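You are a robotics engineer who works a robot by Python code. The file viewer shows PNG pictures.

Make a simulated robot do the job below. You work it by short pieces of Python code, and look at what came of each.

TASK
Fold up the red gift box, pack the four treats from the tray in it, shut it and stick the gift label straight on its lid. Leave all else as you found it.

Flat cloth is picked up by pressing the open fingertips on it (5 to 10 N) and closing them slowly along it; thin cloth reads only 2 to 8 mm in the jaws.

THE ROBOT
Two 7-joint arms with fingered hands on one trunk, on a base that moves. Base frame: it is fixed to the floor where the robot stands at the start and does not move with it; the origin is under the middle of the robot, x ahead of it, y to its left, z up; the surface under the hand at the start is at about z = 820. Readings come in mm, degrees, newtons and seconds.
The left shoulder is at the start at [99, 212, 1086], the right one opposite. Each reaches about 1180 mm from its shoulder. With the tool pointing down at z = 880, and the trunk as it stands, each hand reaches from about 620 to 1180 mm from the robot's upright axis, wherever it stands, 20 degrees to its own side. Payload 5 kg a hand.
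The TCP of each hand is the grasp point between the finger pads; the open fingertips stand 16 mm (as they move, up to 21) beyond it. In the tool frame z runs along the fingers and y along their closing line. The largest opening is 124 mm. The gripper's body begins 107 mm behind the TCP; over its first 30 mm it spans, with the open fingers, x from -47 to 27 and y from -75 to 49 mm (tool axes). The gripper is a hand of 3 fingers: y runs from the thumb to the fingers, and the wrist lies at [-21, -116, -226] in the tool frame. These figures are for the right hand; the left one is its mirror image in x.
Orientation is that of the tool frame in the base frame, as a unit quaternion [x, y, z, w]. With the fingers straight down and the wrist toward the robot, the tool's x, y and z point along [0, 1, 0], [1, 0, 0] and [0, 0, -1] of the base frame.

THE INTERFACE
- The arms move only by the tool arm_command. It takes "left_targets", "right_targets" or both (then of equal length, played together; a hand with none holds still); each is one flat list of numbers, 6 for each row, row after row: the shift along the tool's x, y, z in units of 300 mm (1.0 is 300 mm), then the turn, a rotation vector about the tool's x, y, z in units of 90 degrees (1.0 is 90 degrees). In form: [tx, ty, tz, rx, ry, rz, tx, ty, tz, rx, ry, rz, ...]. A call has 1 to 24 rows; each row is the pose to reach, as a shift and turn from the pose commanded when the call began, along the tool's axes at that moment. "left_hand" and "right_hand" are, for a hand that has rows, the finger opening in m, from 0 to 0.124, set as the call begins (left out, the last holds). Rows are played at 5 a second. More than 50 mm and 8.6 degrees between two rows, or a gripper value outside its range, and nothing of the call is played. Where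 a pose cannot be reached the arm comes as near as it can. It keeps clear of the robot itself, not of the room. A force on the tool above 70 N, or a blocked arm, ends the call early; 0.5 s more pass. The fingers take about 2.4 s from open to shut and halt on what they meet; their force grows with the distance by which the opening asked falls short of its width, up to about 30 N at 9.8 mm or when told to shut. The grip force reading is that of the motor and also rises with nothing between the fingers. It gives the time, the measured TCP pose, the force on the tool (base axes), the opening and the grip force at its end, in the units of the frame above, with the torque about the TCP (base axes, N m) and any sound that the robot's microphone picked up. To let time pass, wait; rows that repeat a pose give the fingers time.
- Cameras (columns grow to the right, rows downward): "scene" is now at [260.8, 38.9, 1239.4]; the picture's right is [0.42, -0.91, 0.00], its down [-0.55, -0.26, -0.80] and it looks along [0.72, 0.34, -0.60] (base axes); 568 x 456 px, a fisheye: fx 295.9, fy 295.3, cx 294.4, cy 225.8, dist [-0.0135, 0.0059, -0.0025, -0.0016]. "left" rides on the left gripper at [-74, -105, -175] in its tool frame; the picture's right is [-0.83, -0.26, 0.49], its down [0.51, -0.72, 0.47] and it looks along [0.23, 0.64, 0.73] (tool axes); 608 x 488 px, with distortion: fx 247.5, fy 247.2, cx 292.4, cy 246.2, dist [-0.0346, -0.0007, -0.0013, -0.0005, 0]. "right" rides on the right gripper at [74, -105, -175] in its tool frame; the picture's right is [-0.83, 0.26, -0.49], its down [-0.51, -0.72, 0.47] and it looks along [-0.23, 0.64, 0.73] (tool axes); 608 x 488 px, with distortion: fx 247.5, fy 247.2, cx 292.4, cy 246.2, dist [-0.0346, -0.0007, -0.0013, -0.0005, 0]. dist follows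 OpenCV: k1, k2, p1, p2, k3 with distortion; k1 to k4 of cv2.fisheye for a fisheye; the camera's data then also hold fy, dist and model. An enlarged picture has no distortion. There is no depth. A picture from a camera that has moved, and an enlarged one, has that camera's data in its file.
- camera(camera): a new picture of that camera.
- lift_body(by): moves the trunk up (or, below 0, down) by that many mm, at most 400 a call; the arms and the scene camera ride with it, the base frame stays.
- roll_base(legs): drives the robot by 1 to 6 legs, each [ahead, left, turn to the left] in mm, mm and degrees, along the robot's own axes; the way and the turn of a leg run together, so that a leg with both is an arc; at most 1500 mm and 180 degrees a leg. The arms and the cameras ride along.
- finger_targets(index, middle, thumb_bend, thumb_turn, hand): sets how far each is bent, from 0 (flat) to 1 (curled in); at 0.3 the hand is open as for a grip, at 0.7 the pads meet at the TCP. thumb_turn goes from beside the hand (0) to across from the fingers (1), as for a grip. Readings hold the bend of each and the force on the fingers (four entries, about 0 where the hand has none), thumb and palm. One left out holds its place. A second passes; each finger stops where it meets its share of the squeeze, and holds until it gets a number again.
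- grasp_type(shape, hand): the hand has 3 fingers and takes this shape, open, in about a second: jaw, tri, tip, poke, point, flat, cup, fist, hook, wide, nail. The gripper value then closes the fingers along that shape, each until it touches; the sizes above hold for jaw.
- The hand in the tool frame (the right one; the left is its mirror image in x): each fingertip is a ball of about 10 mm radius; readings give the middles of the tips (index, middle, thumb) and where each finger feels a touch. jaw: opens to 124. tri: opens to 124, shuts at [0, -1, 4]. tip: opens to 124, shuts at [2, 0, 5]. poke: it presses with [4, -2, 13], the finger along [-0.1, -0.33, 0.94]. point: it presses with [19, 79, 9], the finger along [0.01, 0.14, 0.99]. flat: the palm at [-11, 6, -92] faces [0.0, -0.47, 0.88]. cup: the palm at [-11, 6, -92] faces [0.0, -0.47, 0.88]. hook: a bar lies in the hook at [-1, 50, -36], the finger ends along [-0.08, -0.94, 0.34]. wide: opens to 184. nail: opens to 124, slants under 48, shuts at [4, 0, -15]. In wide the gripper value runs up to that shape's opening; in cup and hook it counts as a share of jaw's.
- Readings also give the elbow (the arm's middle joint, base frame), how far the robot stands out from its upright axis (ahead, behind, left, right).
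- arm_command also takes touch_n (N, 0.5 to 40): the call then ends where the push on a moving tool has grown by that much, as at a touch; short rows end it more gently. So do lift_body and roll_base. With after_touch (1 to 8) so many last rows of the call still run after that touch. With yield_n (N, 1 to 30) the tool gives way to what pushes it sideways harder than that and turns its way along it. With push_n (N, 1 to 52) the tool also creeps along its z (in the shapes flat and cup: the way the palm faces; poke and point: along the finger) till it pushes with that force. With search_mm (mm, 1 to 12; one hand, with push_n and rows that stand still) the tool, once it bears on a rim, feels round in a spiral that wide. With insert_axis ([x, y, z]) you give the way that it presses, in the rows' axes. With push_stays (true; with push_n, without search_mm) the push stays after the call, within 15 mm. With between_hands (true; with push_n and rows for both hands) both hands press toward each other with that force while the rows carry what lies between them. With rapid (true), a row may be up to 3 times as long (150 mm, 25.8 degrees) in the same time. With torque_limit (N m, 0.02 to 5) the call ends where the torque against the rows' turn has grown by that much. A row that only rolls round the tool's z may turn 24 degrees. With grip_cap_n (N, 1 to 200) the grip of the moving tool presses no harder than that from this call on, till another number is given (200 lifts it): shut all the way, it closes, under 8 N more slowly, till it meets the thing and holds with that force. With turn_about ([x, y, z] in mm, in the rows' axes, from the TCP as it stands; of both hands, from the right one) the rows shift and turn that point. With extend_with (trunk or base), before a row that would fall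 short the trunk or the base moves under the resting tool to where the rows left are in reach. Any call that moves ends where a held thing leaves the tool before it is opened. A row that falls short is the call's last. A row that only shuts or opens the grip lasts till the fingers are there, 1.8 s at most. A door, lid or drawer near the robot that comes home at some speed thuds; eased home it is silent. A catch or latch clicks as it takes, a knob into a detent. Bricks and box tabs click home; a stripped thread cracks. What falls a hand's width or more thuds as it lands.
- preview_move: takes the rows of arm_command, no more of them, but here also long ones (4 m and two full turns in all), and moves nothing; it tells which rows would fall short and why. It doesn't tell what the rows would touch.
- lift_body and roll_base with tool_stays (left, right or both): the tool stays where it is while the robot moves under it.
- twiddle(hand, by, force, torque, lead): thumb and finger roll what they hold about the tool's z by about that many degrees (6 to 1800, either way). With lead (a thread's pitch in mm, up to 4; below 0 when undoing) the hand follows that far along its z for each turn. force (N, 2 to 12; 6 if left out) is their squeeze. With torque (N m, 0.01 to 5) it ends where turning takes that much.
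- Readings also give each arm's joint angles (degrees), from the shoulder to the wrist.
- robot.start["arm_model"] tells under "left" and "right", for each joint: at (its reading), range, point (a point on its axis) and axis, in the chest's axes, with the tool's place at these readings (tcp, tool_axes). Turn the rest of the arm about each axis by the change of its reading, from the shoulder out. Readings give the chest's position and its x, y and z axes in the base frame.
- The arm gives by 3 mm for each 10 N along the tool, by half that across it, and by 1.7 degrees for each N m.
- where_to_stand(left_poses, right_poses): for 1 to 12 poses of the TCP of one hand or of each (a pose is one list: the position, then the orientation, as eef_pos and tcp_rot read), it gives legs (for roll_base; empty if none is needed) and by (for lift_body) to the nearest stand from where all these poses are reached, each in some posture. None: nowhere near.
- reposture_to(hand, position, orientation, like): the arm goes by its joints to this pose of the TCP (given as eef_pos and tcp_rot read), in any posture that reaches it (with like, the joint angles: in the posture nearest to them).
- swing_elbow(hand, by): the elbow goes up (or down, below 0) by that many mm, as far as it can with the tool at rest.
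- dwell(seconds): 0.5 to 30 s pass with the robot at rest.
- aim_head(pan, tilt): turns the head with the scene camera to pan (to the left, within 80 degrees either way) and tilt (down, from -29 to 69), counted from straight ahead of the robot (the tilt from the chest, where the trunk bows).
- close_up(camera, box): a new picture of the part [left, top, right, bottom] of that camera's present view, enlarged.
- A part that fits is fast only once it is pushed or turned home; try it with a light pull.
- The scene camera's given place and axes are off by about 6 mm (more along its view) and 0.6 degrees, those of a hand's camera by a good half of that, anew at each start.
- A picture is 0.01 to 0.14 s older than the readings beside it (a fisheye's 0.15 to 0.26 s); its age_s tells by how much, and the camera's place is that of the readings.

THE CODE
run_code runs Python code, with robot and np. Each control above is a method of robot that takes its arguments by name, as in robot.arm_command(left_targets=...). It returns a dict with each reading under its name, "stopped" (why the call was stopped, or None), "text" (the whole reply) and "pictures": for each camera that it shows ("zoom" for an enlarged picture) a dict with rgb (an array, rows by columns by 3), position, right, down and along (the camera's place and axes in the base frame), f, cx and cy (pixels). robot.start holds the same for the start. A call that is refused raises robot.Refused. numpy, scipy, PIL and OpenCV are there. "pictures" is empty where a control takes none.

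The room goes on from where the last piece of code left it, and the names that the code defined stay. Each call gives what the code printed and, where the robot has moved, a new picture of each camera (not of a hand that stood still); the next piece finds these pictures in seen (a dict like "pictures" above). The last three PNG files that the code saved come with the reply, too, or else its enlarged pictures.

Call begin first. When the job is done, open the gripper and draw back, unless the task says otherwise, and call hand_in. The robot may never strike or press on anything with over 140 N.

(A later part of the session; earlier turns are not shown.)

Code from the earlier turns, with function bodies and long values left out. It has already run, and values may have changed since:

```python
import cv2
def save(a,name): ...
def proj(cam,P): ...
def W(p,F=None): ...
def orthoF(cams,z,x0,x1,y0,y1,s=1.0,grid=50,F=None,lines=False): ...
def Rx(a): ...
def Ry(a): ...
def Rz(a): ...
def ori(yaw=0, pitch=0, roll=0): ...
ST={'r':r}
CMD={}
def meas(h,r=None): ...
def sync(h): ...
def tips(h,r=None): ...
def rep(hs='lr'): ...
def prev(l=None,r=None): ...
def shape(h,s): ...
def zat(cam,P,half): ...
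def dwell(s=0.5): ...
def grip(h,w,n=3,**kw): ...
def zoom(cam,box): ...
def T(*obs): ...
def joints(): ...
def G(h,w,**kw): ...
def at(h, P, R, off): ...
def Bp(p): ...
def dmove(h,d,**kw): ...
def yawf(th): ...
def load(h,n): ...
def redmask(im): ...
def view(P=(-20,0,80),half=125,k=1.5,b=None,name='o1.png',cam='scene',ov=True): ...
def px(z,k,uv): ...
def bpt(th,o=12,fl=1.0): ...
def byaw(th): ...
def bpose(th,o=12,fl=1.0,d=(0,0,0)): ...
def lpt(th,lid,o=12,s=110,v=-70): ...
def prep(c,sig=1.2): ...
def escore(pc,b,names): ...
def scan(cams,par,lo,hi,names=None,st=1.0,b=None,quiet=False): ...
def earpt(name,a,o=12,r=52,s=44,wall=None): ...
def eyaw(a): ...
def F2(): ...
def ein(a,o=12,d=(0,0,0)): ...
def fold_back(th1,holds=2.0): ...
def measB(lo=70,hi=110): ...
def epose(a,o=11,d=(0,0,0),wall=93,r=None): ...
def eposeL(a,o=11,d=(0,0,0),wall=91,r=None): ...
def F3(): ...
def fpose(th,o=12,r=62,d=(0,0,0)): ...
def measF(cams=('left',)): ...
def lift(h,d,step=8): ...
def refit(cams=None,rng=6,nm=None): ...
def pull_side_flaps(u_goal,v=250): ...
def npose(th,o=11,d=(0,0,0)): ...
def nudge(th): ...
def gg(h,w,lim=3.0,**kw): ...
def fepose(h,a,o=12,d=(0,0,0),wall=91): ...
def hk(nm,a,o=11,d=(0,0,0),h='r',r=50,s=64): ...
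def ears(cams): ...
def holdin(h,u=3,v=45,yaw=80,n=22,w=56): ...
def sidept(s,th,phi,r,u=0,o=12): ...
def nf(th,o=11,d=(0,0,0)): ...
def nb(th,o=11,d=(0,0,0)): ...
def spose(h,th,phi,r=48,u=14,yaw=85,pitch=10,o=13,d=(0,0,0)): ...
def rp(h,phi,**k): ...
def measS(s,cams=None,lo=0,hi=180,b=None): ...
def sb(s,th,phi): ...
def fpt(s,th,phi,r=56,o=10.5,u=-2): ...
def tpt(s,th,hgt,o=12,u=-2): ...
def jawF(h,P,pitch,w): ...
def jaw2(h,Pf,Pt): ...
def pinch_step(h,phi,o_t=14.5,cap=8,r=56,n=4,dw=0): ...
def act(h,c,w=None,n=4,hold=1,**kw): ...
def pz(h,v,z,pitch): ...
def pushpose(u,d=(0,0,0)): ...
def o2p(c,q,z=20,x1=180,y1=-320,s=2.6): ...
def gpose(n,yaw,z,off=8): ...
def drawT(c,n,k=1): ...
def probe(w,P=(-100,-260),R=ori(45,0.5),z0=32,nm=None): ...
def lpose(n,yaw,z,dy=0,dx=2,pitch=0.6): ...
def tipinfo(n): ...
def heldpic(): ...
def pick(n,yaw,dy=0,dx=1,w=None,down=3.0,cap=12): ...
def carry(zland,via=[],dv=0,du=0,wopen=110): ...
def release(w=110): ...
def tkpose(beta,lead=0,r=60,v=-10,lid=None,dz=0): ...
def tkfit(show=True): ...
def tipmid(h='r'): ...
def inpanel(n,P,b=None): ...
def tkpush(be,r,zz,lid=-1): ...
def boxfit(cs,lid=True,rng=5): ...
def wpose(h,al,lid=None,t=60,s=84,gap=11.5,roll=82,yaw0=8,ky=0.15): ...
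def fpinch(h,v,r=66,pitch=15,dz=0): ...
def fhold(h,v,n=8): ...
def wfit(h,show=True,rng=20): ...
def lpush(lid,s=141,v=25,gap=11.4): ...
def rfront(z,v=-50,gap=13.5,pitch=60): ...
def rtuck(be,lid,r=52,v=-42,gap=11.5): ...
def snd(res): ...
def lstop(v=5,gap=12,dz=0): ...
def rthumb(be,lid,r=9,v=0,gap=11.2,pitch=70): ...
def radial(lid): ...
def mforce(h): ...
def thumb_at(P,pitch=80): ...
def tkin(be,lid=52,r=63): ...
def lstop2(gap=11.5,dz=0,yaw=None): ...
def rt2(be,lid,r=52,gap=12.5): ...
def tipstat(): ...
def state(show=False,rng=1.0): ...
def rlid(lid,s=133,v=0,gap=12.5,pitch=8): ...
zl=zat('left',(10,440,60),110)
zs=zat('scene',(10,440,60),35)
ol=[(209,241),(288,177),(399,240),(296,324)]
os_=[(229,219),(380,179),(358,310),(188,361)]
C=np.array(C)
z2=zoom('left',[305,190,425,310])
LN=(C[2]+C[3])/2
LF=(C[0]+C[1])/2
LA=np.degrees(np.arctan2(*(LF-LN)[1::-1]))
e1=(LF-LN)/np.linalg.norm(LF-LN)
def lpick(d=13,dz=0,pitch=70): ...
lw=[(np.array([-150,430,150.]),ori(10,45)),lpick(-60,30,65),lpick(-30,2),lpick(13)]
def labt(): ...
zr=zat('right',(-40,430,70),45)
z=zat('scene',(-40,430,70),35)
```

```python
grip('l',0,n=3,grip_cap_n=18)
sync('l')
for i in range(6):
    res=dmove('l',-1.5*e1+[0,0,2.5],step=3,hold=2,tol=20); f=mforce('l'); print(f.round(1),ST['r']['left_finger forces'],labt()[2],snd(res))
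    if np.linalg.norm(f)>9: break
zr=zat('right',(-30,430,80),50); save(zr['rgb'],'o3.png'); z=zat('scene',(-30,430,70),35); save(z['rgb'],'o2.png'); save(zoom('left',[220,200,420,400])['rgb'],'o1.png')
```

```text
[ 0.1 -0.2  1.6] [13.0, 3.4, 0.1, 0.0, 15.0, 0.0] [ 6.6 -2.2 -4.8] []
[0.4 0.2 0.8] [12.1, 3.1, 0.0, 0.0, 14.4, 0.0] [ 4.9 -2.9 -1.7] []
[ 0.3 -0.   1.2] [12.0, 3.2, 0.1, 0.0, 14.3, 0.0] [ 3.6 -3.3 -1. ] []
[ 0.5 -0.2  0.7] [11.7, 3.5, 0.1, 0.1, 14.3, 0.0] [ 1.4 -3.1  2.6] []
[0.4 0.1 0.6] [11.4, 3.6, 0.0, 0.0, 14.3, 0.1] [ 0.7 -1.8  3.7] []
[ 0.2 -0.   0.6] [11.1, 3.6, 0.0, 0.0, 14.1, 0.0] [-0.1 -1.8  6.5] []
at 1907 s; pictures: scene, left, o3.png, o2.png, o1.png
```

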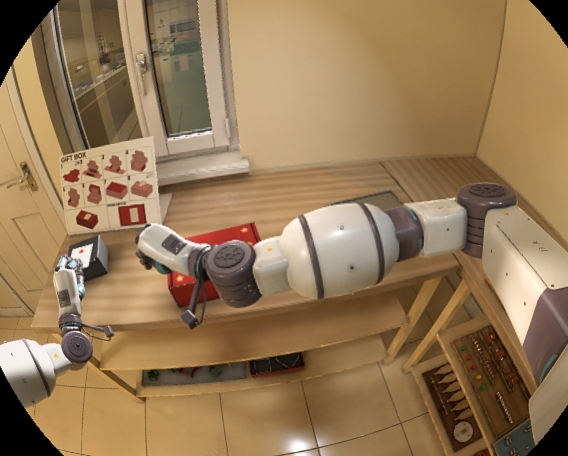

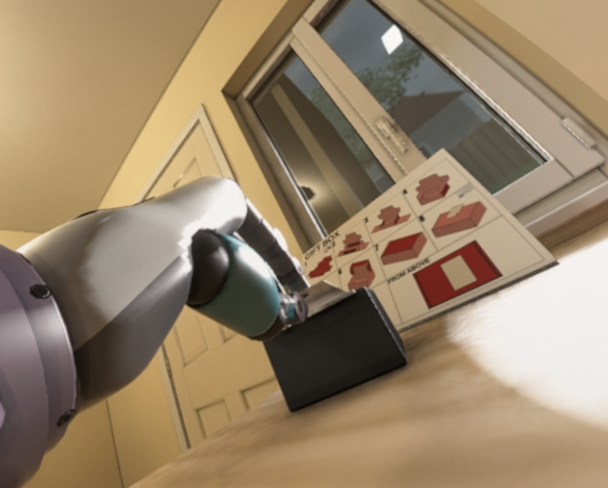

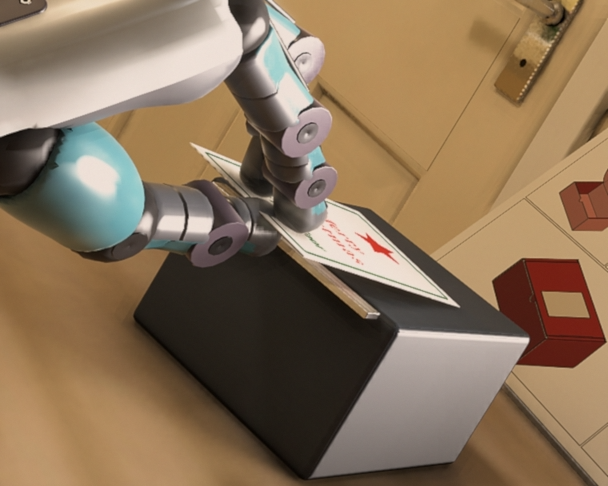

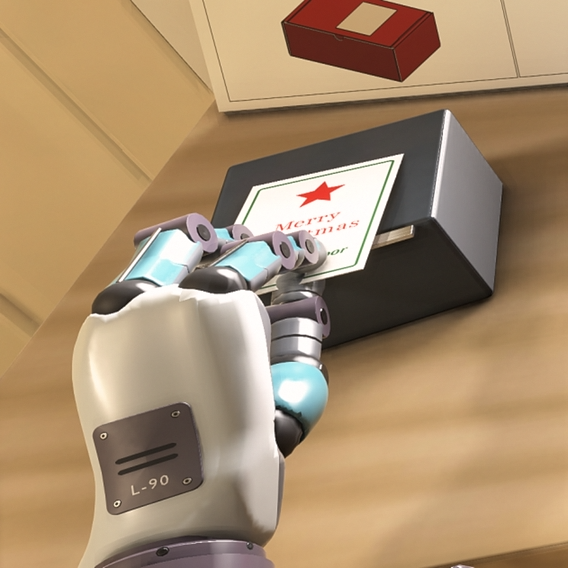

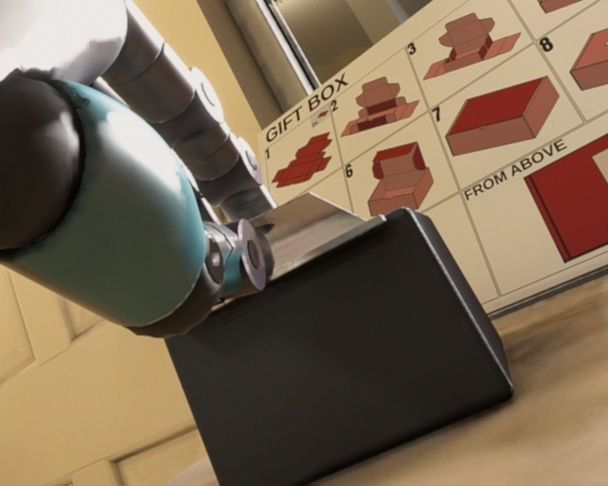

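```python
for i in range(5):
    res=dmove('l',[0,0,11],step=4,hold=2,tol=20); f=mforce('l'); print(f.round(1),ST['r']['left_finger forces'],labt()[2])
dwell(0.5)
zr=zat('right',(-20,430,120),55); save(zr['rgb'],'o3.png'); z=zat('scene',(-20,430,120),38); save(z['rgb'],'o2.png'); zl=zoom('left',[220,200,420,400]); save(zl['rgb'],'o1.png')
```

```text
[ 0.5 -0.2  0.5] [10.5, 4.0, 0.0, 0.0, 14.0, 0.1] [-0.5 -2.9 17.8]
[0.3 0.3 0.7] [10.0, 4.1, 0.1, 0.1, 13.8, 0.0] [-2.1 -3.2 28.7]
[-0.1  0.   0.2] [9.8, 4.3, 0.1, 0.0, 13.9, 0.0] [-1.6 -3.1 39.4]
[ 0.1 -0.1 -0.3] [9.9, 4.3, 0.0, 0.1, 14.2, 0.1] [-0.8 -3.8 50.9]
[ 0.1  0.2 -0.2] [9.9, 4.4, 0.1, 0.1, 14.4, 0.1] [-1.6 -3.1 60.8]
at 1916 s; pictures: scene, left, o3.png, o2.png, o1.png
```

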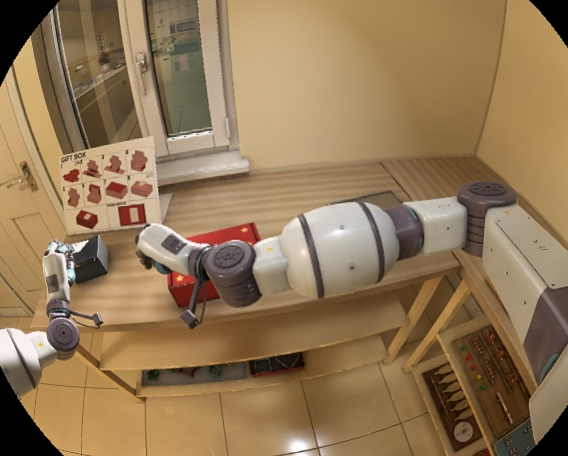

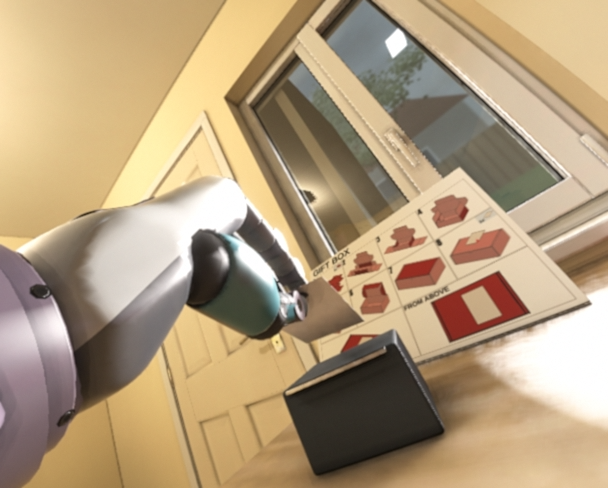

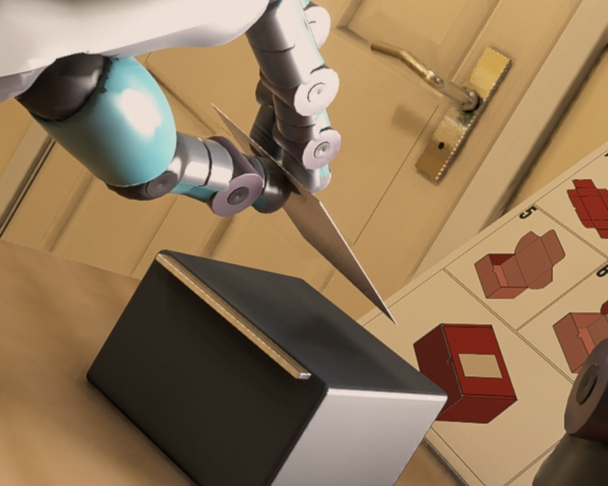

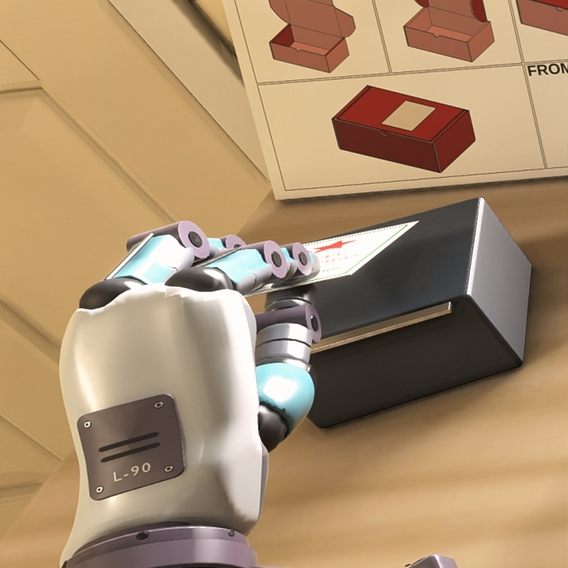

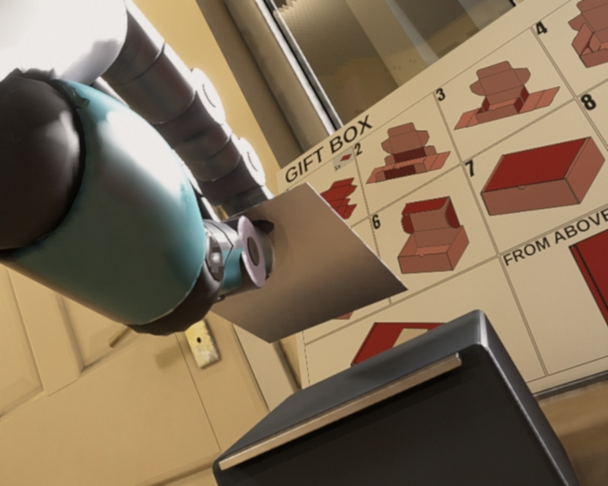

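```python
from scipy.optimize import least_squares
from scipy.spatial.transform import Rotation as Rot
LL,LW=113.5,76.
LC={'FL':np.array([LL/2,LW/2,0]),'FR':np.array([LL/2,-LW/2,0]),'NR':np.array([-LL/2,-LW/2,0]),'NL':np.array([-LL/2,LW/2,0])}
def labR(x): return Rz(x[3])@Ry(x[4])@Rx(x[5])
def labfit(obs,x0):
    def res(x):
        R=labR(x); return np.concatenate([(proj(c,W(x[:3]+R@LC[k]))-np.array(uv)) for c,k,uv in obs])
    s=least_squares(res,x0); print('label',s.x.round(1),'res',s.fun.round(1)); return s.x
obs=[(zl,'NR',(306,182)),(zl,'FR',(407,289)),(zl,'FL',(269,343)),(zr,'FR',(397,325)),(zr,'NL',(212,104)),(z,'FR',(418,221)),(z,'NR',(356,275))]
x=labfit(obs,np.array([-10,440,120,14,25,0.]))
p,R=meas('l'); LP=R.T@(x[:3]-p); LR=R.T@labR(x); print(LP.round(1),LR.round(3))
print([ (labR(x).T@(t-x[:3])).round(1) for t in tips('l')])
def labpose(c=None):
    p,R=c or meas('l'); return p+R@LP,R@LR
def drawL(c,pose=None,k=1.0):
    P,R=pose or labpose(); im=cv2.resize(c['rgb'],None,fx=k,fy=k,interpolation=cv2.INTER_CUBIC)
    for n in LC:
        q=(proj(c,W(P+R@LC[n]))+0.5)*k-0.5; cv2.circle(im,(int(round(q[0])),int(round(q[1]))),4,(0,255,255),1)
    return im
save(np.hstack([drawL(zl),drawL(zr)]),'o1.png')
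```

```text
label [-13.8 442.4 124.7  15.1  24.6   5.3] res [ 3.5 -0.5  0.9 -0.8 -0.4 -2.1 -2.4  1.8 -1.3  1.3 -0.9 -0.4 -5.1 -1.5]
[ 5.4 -2.7 49.7] [[ 0.012  0.996 -0.086]
 [-0.077  0.087  0.993]
 [ 0.997 -0.005  0.078]]
[array([-45.6, -12.1,   6.2]), array([-46.3,  11.4,   7.5]), array([-46.2,  -5.7,  -8. ])]
at 1916 s; pictures: o1.png
```

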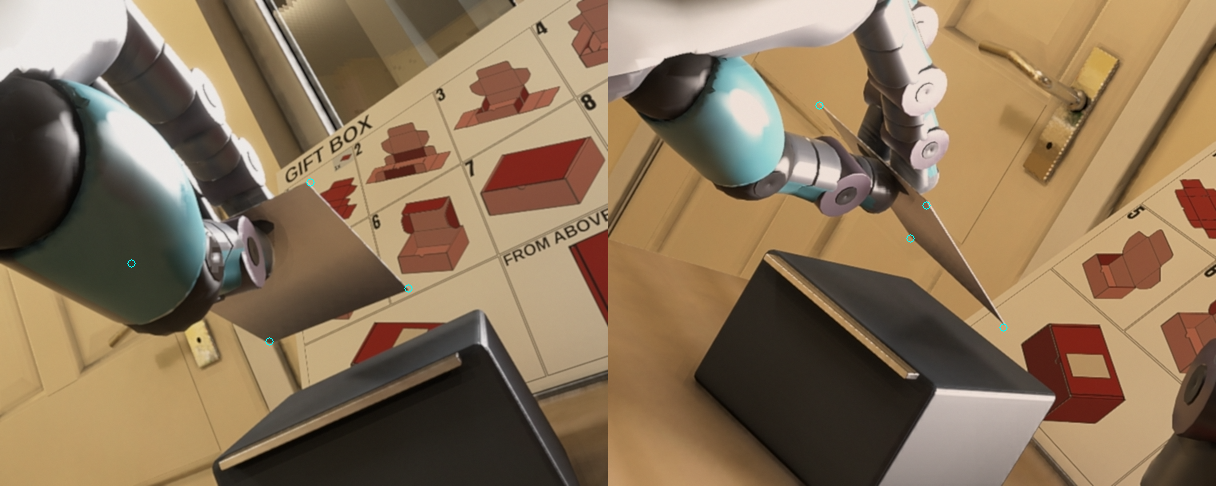

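```python
G('r',[(np.array([-150,0,185.]),ori(50,35)),(np.array([-50,-190,190.]),ori(80,10))])
shape('r','tip'); dwell(1.0); grip('r',0,n=8,grip_cap_n=8); dwell(0.8); rep('r'); print(ST['r']['right_fingertips'])
zs=zat('scene',Bp([0,0,70]),65); zr=zat('right',Bp([0,0,80]),120)
save(cv2.resize(zs['rgb'],None,fx=2,fy=2,interpolation=cv2.INTER_CUBIC),'o1.png'); save(cv2.resize(zr['rgb'],None,fx=2,fy=2,interpolation=cv2.INTER_CUBIC),'o2.png')
a=orthoF(zs,84,-180,40,-130,160,s=2.2); b=orthoF(zr,84,-180,40,-130,160,s=2.2); save(np.hstack([a,b]),'o3.png')
```

```text
r t 1930.1 p [ -49.1 -188.3  190.7] ypr [80.2 10.   0.1] F [0.8 0.1 0.7] w 0.2 ff [0.0, 0.0, 0.0, 0.1, 0.1, 0.1] tips [[-52.5, -183.0, 186.3], [-38.1, -204.7, 249.6], [-49.6, -198.9, 184.7]]
[[4.2, 3.8, 5.1], [-13.5, -3.8, -60.5], [-1.3, -11.4, 4.1]]
at 1930 s; pictures: scene, right, o1.png, o2.png, o3.png
```

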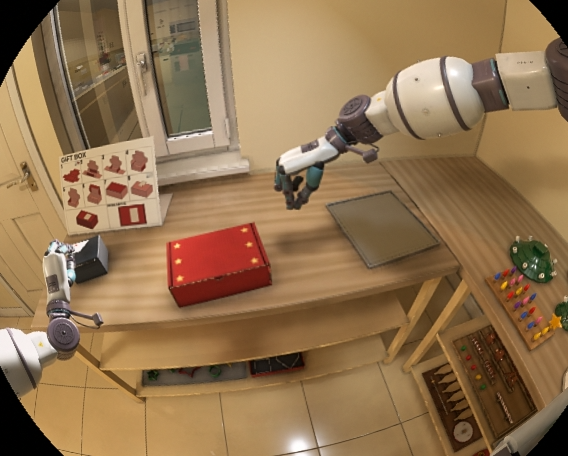

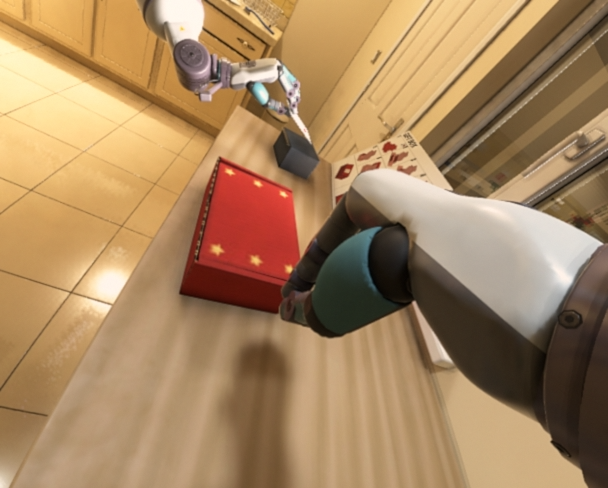

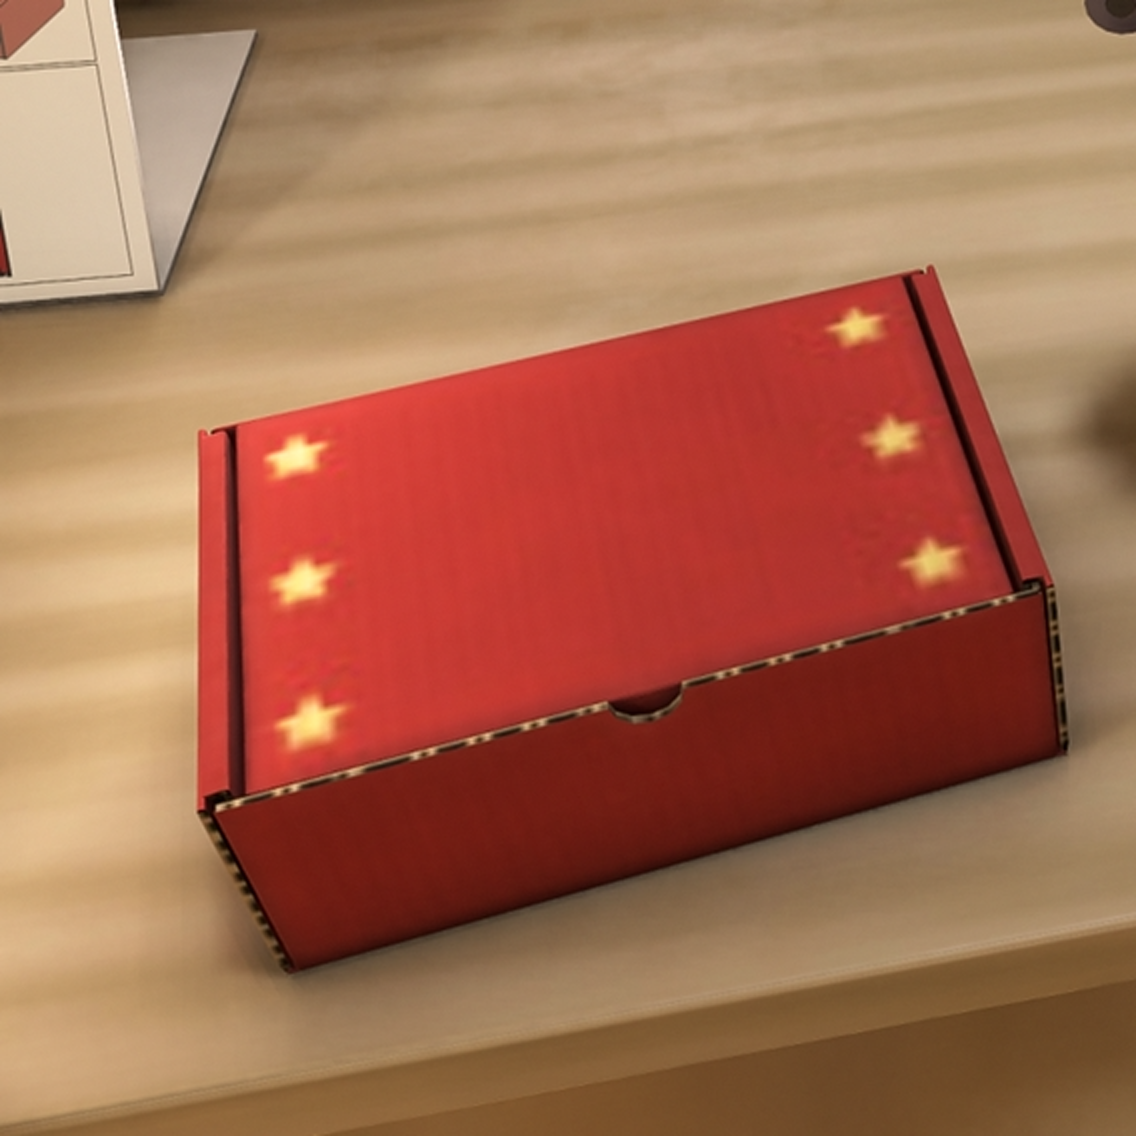

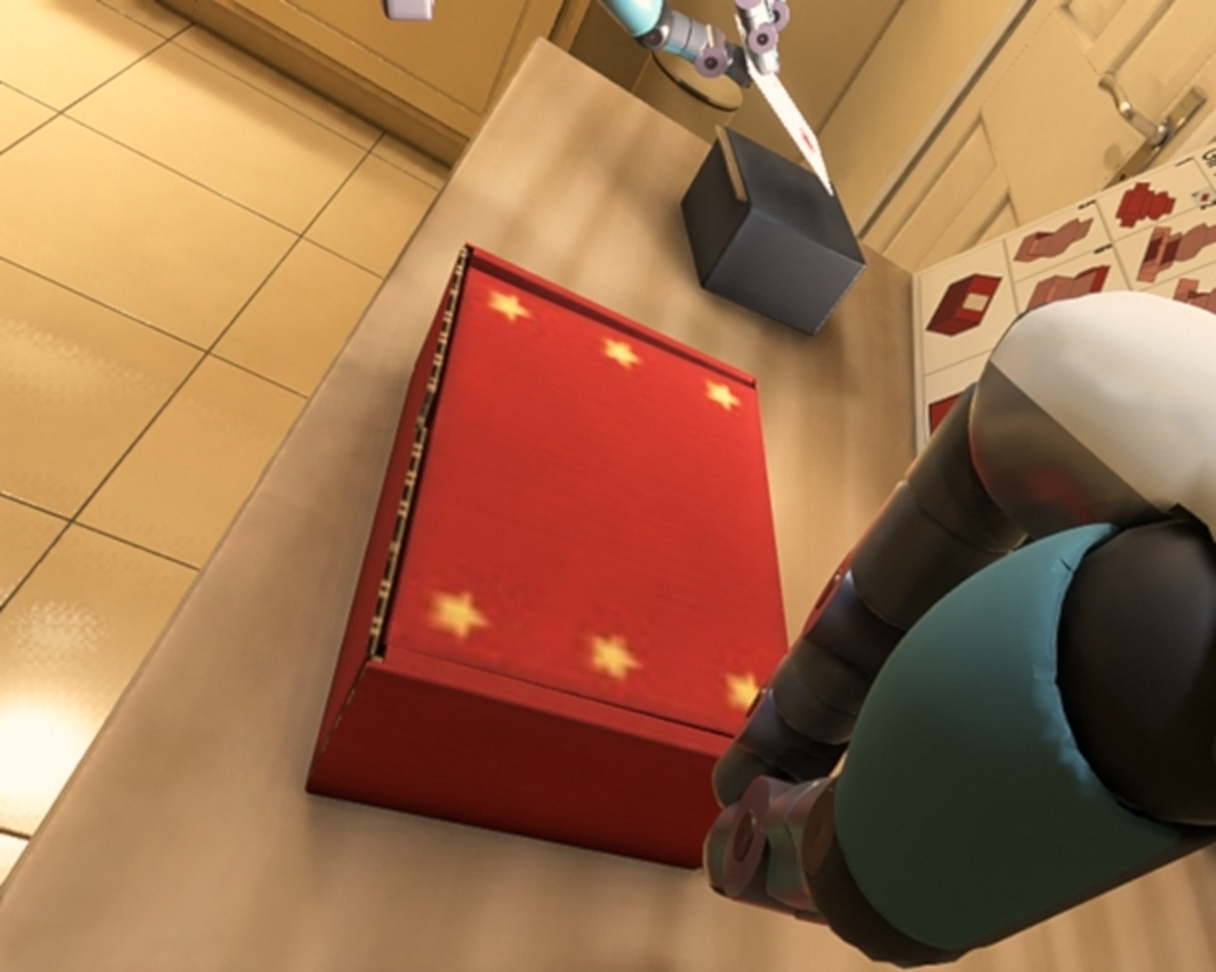

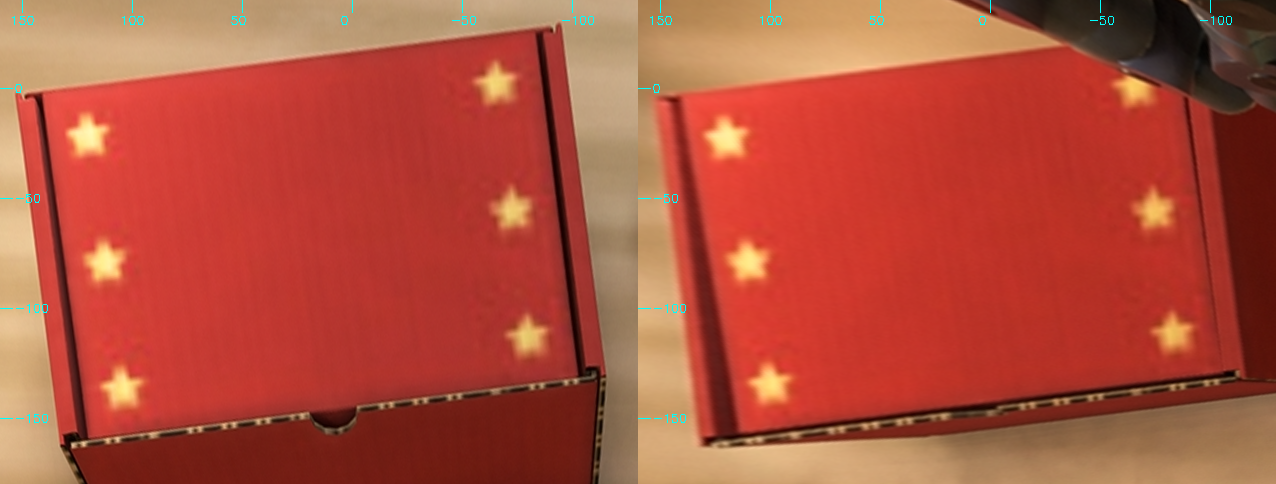

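```python
ss=[(296,457),(303,581),(310,721),(856,327),(891,436),(931,562)]; rr=[(721,395),(620,352),(508,306),(746,692),(613,657),(458,614)]
S=[]
for a,b in zip(ss,rr):
    P,e=T((zs,(np.array(a)+0.5)/2-0.5),(zr,(np.array(b)+0.5)/2-0.5)); S.append(P); print(P,e)
S=np.array(S); LCEN=S.mean(0); dv=(S[:3]-S[3:]).mean(0); du=(S[[0,3]]-S[[2,5]]).mean(0)
print(LCEN.round(1),np.degrees(np.arctan2(-dv[0],dv[1])).round(2),np.degrees(np.arctan2(du[1],du[0])).round(2),np.degrees(np.arctan2(du[2],np.hypot(*du[:2]))).round(2))
```

```text
[-23.  119.6  84.2] [0.4, 0.4]
[-78.7 112.2  83.1] [0.4, 0.4]
[-134.1  105.4   80.9] [0.6, 0.6]
[  0.6 -65.5  84.4] [0.5, 0.5]
[-54.  -72.6  82.3] [0.8, 0.8]
[-110.4  -79.6   80.3] [0.6, 0.6]
[-66.6  19.9  82.5] 7.39 7.26 1.89
at 1930 s; pictures: none, as the robot has not moved
```

```python
LY=7.35; eu=Rz(LY)@[1,0,0]; ev=Rz(LY)@[0,1,0]
TC=np.array([-67.3,19.5,82.5])-20.3*ev; TFAR=TC+LL/2*eu+[0,0,1.9]; print(TC,TFAR)
def lplace(dz=0,tilt=24,d=np.zeros(3)):
    Rl=Rz(LY)@Ry(tilt); Pl=TFAR+d+[0,0,dz]-Rl@[LL/2,0,0]; R=Rl@LR.T; return (Pl-R@LP,R)
p0,R=CMD['l']
lw=[(p0+[-10,-5,35],R),(lplace(55)[0]+[0,200,0],lplace()[1]),lplace(55),lplace(25)]
t=prev(l=lw+[lplace(0)]); print(t); assert 'fall short' not in t
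G('l',lw,step=16); dwell(0.6); rep('l'); joints()
zs=zat('scene',TC+[0,0,30],45); zr=zat('right',TC+[0,0,45],75); zl=zoom('left',[220,200,420,400])
save(drawL(zs,k=1.6),'o1.png'); save(drawL(zr,k=1.6),'o2.png'); save(drawL(zl,k=1.6),'o3.png')
```

```text
[-64.70301793  -0.63319856  82.5       ] [-8.41932246  6.62683753 84.4       ]
every row is in reach
left fingertips at the last pose, as now bent (base frame): [[777.0, 24.0, 950.0], [765.0, 45.0, 952.0], [767.0, 28.0, 937.0]]
l t 1938.5 p [-105.5   -9.   150.1] ypr [ 22.   69.4 -13.8] F [-0.2  0.5 -0.4] w 0.0 ff [9.9, 4.6, 0.0, 0.0, 14.7, 0.1] tips [[-98.0, -15.3, 154.7], [-101.5, 8.3, 155.8], [-105.2, -9.8, 142.0]]
left [67.1, 36.1, -82.4, 118.3, -60.3, -90.8, 95.8] elbow [-460.  397.  150.]
right [142.8, 37.4, -141.4, 92.2, -6.4, 35.6, 94.3] elbow [-375. -551.  609.]
at 1939 s; pictures: scene, left, o1.png, o2.png, o3.png
```

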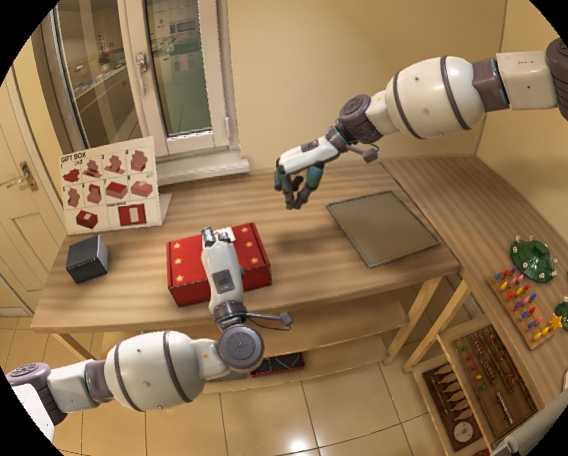

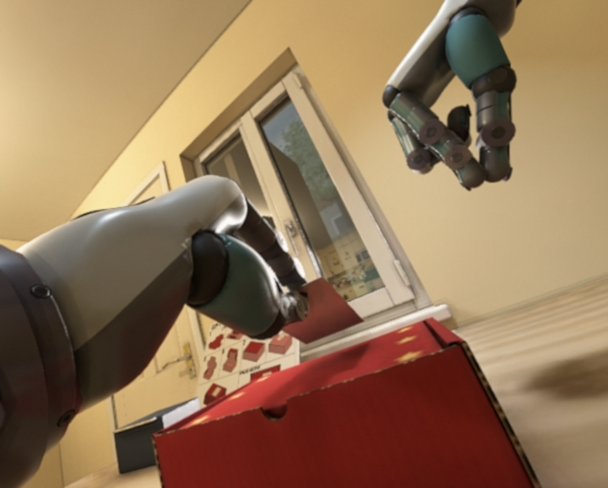

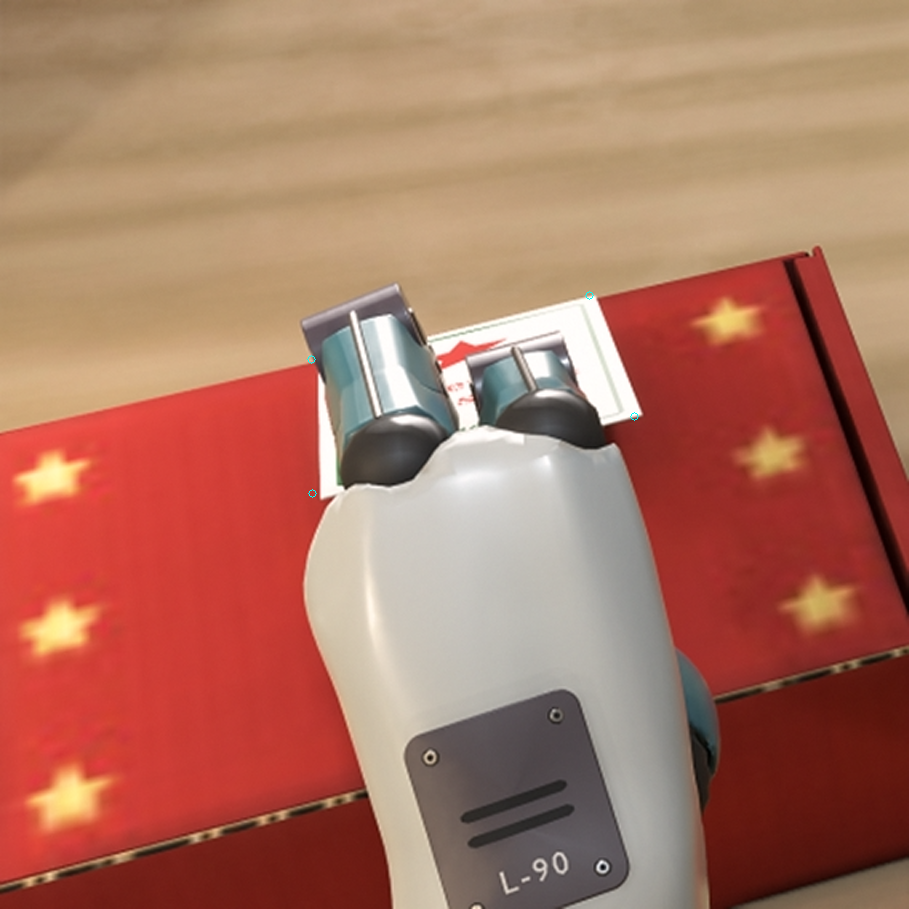

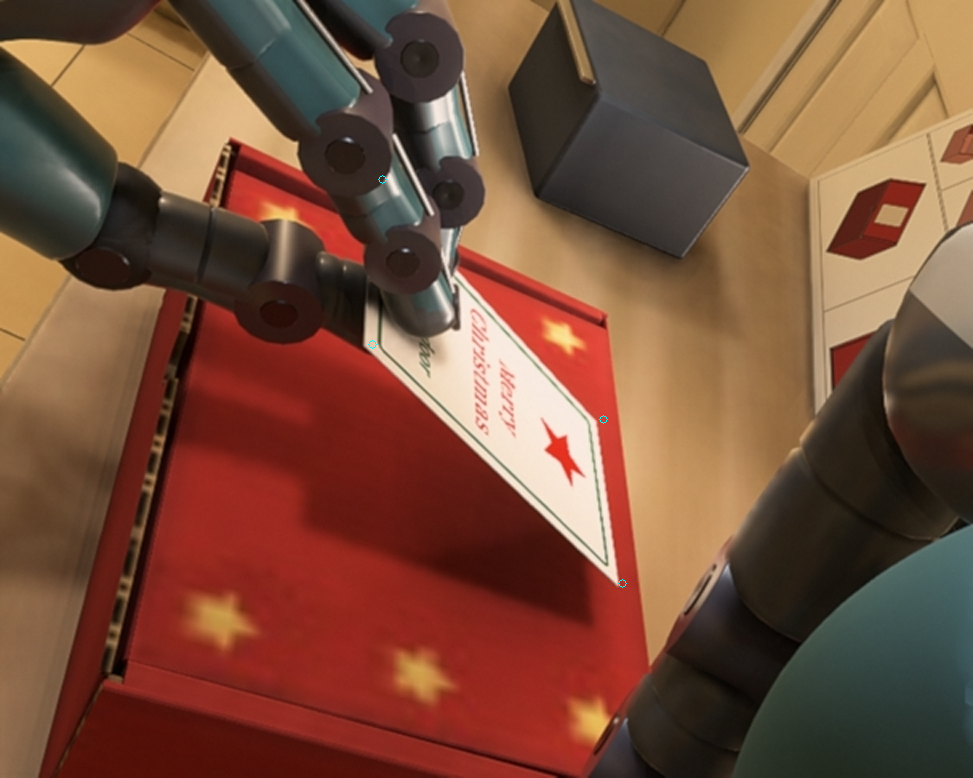

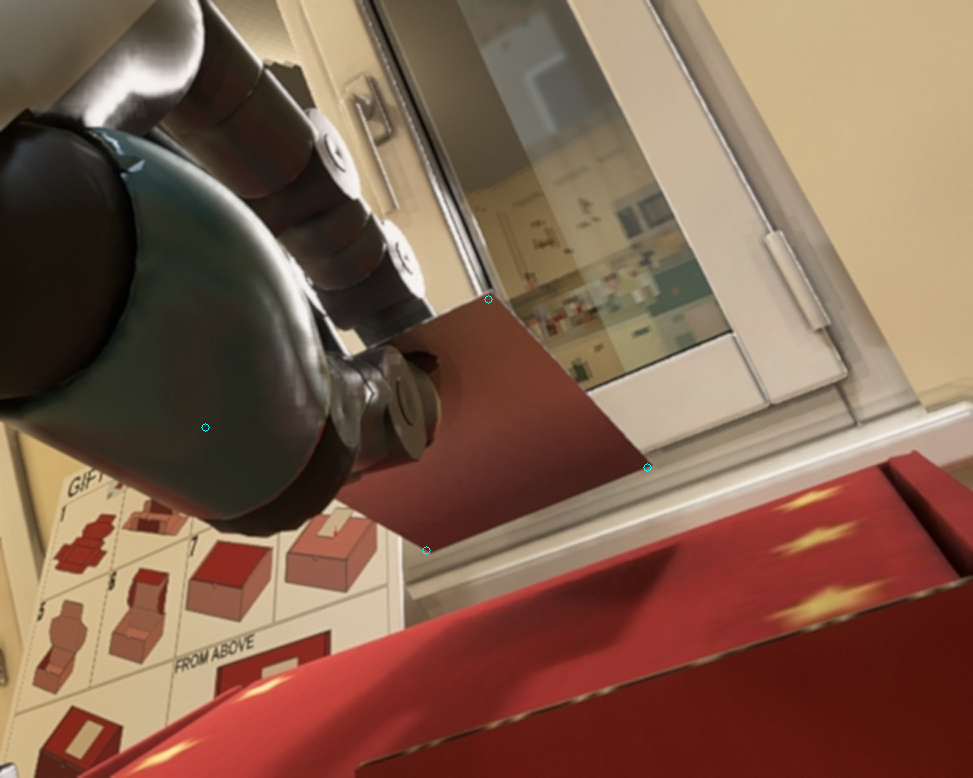

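```python
def u16(p): return (np.array(p)+0.5)/1.6-0.5
obs=[(zs,'FR',u16((594,293))),(zs,'NR',u16((641,417))),(zs,'NL',u16((320,499))),(zr,'NR',u16((364,345))),(zr,'FR',u16((619,585))),(zr,'FL',u16((597,421))),(zl,'NR',u16((491,291))),(zl,'FR',u16((650,465))),(zl,'FL',u16((428,553)))]
P,Rl=labpose(); x=labfit(obs,np.r_[P,LY,24,0])
p,R=meas('l'); LP=R.T@(x[:3]-p); LR=R.T@labR(x)
G('l',lplace(8),step=5); dwell(0.5)
def labrep():
    P,Rl=labpose(); fl=P+Rl@LC['FL']; fr=P+Rl@LC['FR']; print('far edge err',((fl+fr)/2-TFAR).round(1),'dz L-R',(fl[2]-fr[2]).round(1),'yaw',np.degrees(np.arctan2(-(fl-fr)[0],(fl-fr)[1])).round(2))
    return (fl+fr)/2-TFAR
e=labrep(); 
zs=zat('scene',TC+[0,0,20],45); zr=zat('right',TC+[0,0,30],75); zl=zoom('left',[220,200,420,400])
save(drawL(zs,k=1.6),'o1.png'); save(drawL(zr,k=1.6),'o2.png'); save(drawL(zl,k=1.6),'o3.png')
```

```text
label [-62.6   0.  130.1   7.7  24.5  -1. ] res [ 0.6  1.7  0.2 -0.2  0.2  0.6  1.5 -0.6  0.2 -0.6 -0.1 -0.2  0.2  1.
  0.2 -0.8  0.1 -0.8]
far edge err [-1.2 -0.5  5.1] dz L-R -0.3 yaw 7.55
at 1943 s; pictures: scene, left, o1.png, o2.png, o3.png
```

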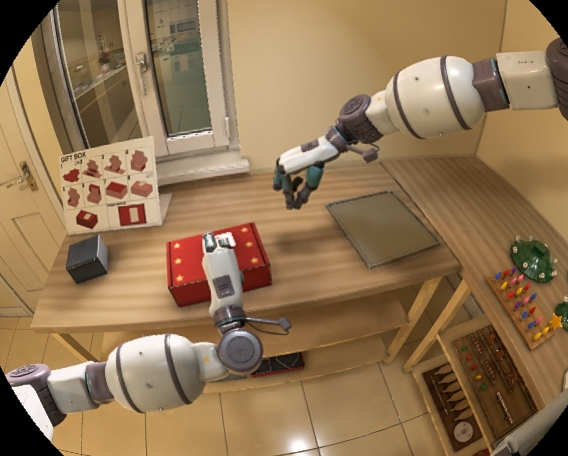

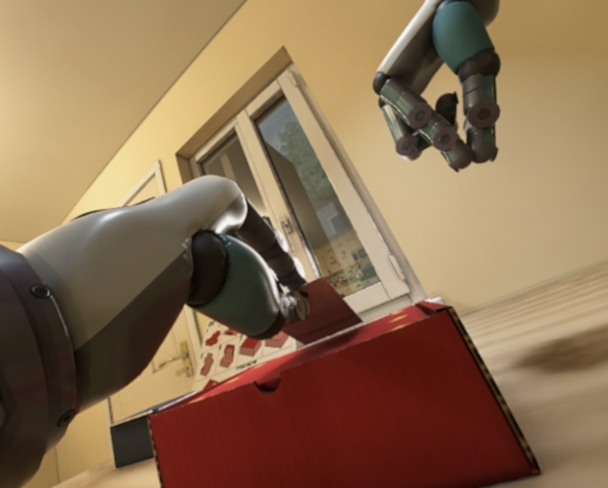

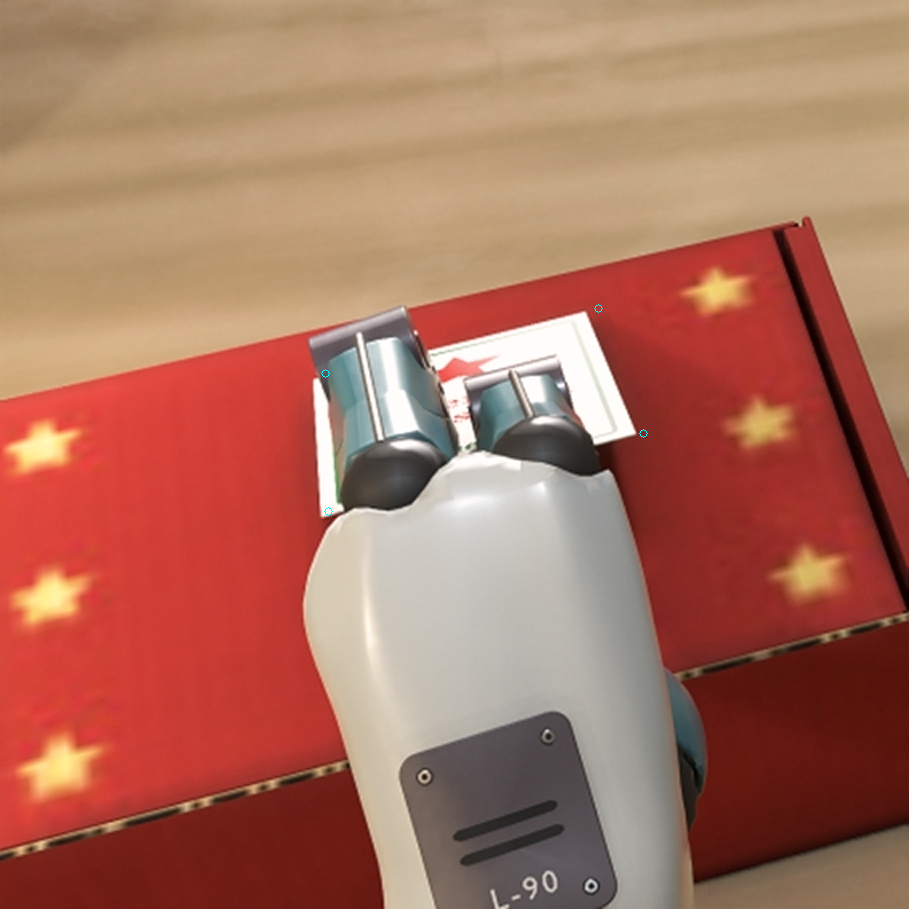

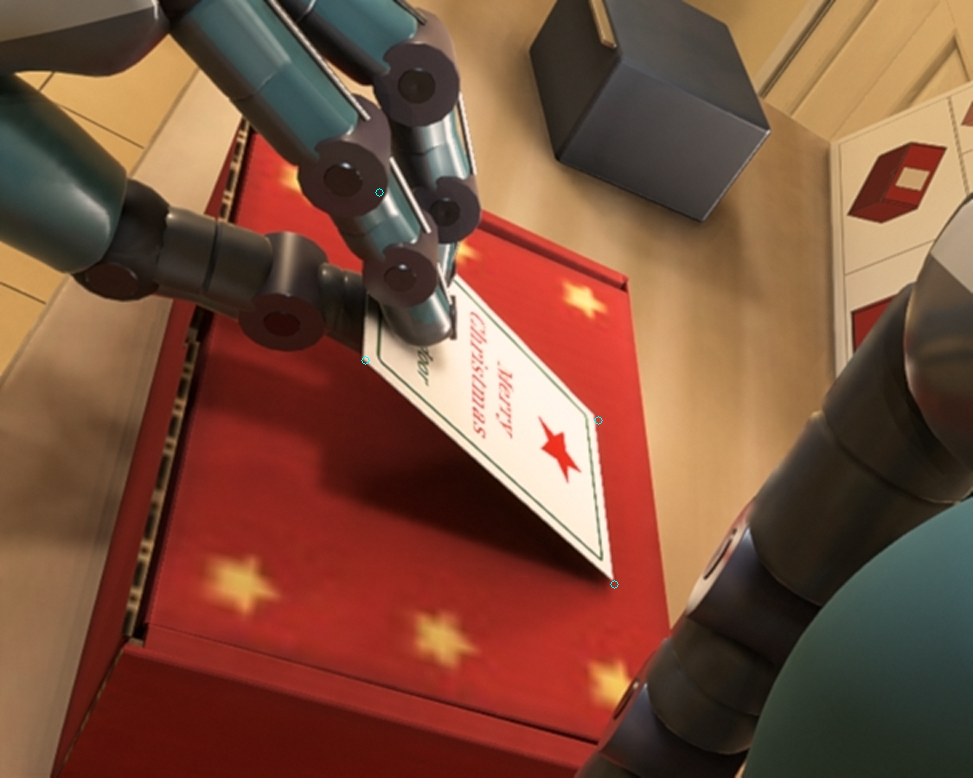

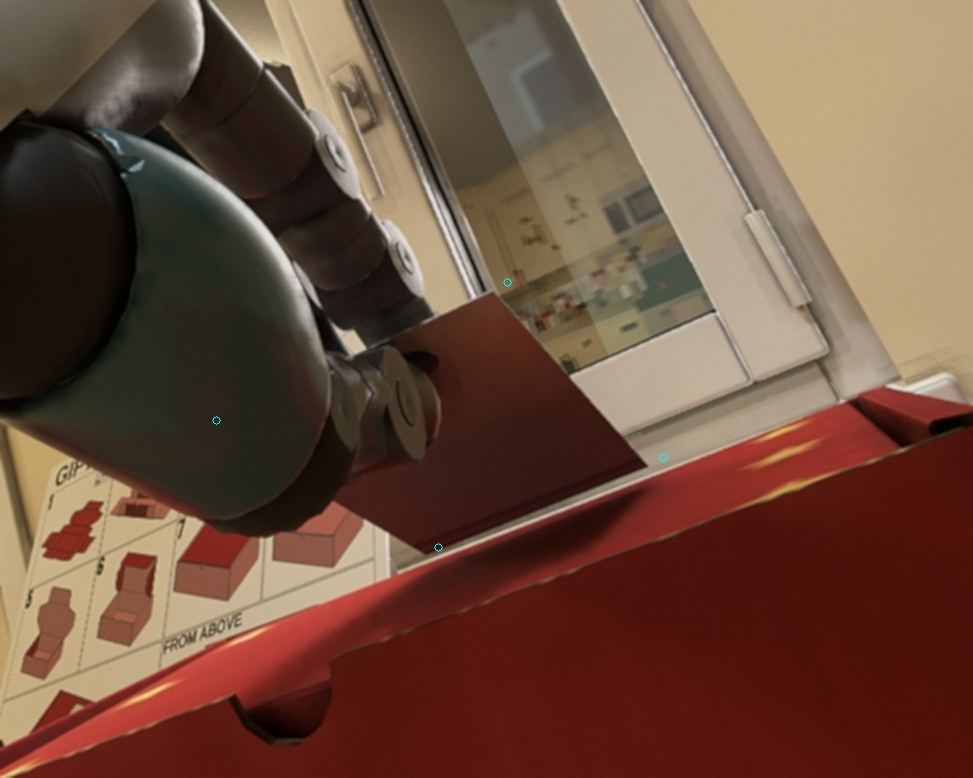

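```python
obs=[(zs,'FR',u16((586,312))),(zs,'NR',u16((636,434))),(zs,'NL',u16((321,517))),(zr,'NR',u16((363,359))),(zr,'FR',u16((613,580))),(zr,'FL',u16((597,419))),(zl,'NR',u16((491,291))),(zl,'FR',u16((650,465))),(zl,'FL',u16((428,553)))]
x=labfit(obs,x)
Rl=labR(x); fe=x[:3]+Rl@[LL/2,0,0]; print('far edge err',(fe-TFAR).round(1))
pc,Rc=CMD['l']; LP=Rc.T@(x[:3]-pc); LR=Rc.T@Rl
G('l',lplace(4),rs=False,step=2,hold=1)
for dz in (1,-1.5):
    G('l',lplace(dz),rs=False,step=1.5,hold=3); print(dz,mforce('l').round(1),snd(ST['r']))
zs=zat('scene',TC+[0,0,20],45); zr=zat('right',TC+[0,0,30],75); zl=zoom('left',[220,200,420,400])
tp=(TC,Rz(LY)@Ry(-1.9))
save(drawL(zs,tp,k=1.6),'o1.png'); save(drawL(zr,tp,k=1.6),'o2.png'); save(drawL(zl,tp,k=1.6),'o3.png')
```

```text
label [-61.1   2.4 112.3   7.9  24.6  -0.4] res [ 0.3  0.2 -1.7  1.7 -1.7  0.3  1.5 -2.   0.1 -1.1 -1.  -2.4  4.3 -0.3
  2.1 -0.8  0.9  0.3]
far edge err [-1.6  2.8  4.2]
1 [0.  0.1 0. ] []
-1.5 [ 0.2 -0.2  0.1] []
at 1948 s; pictures: scene, left, o1.png, o2.png, o3.png
```

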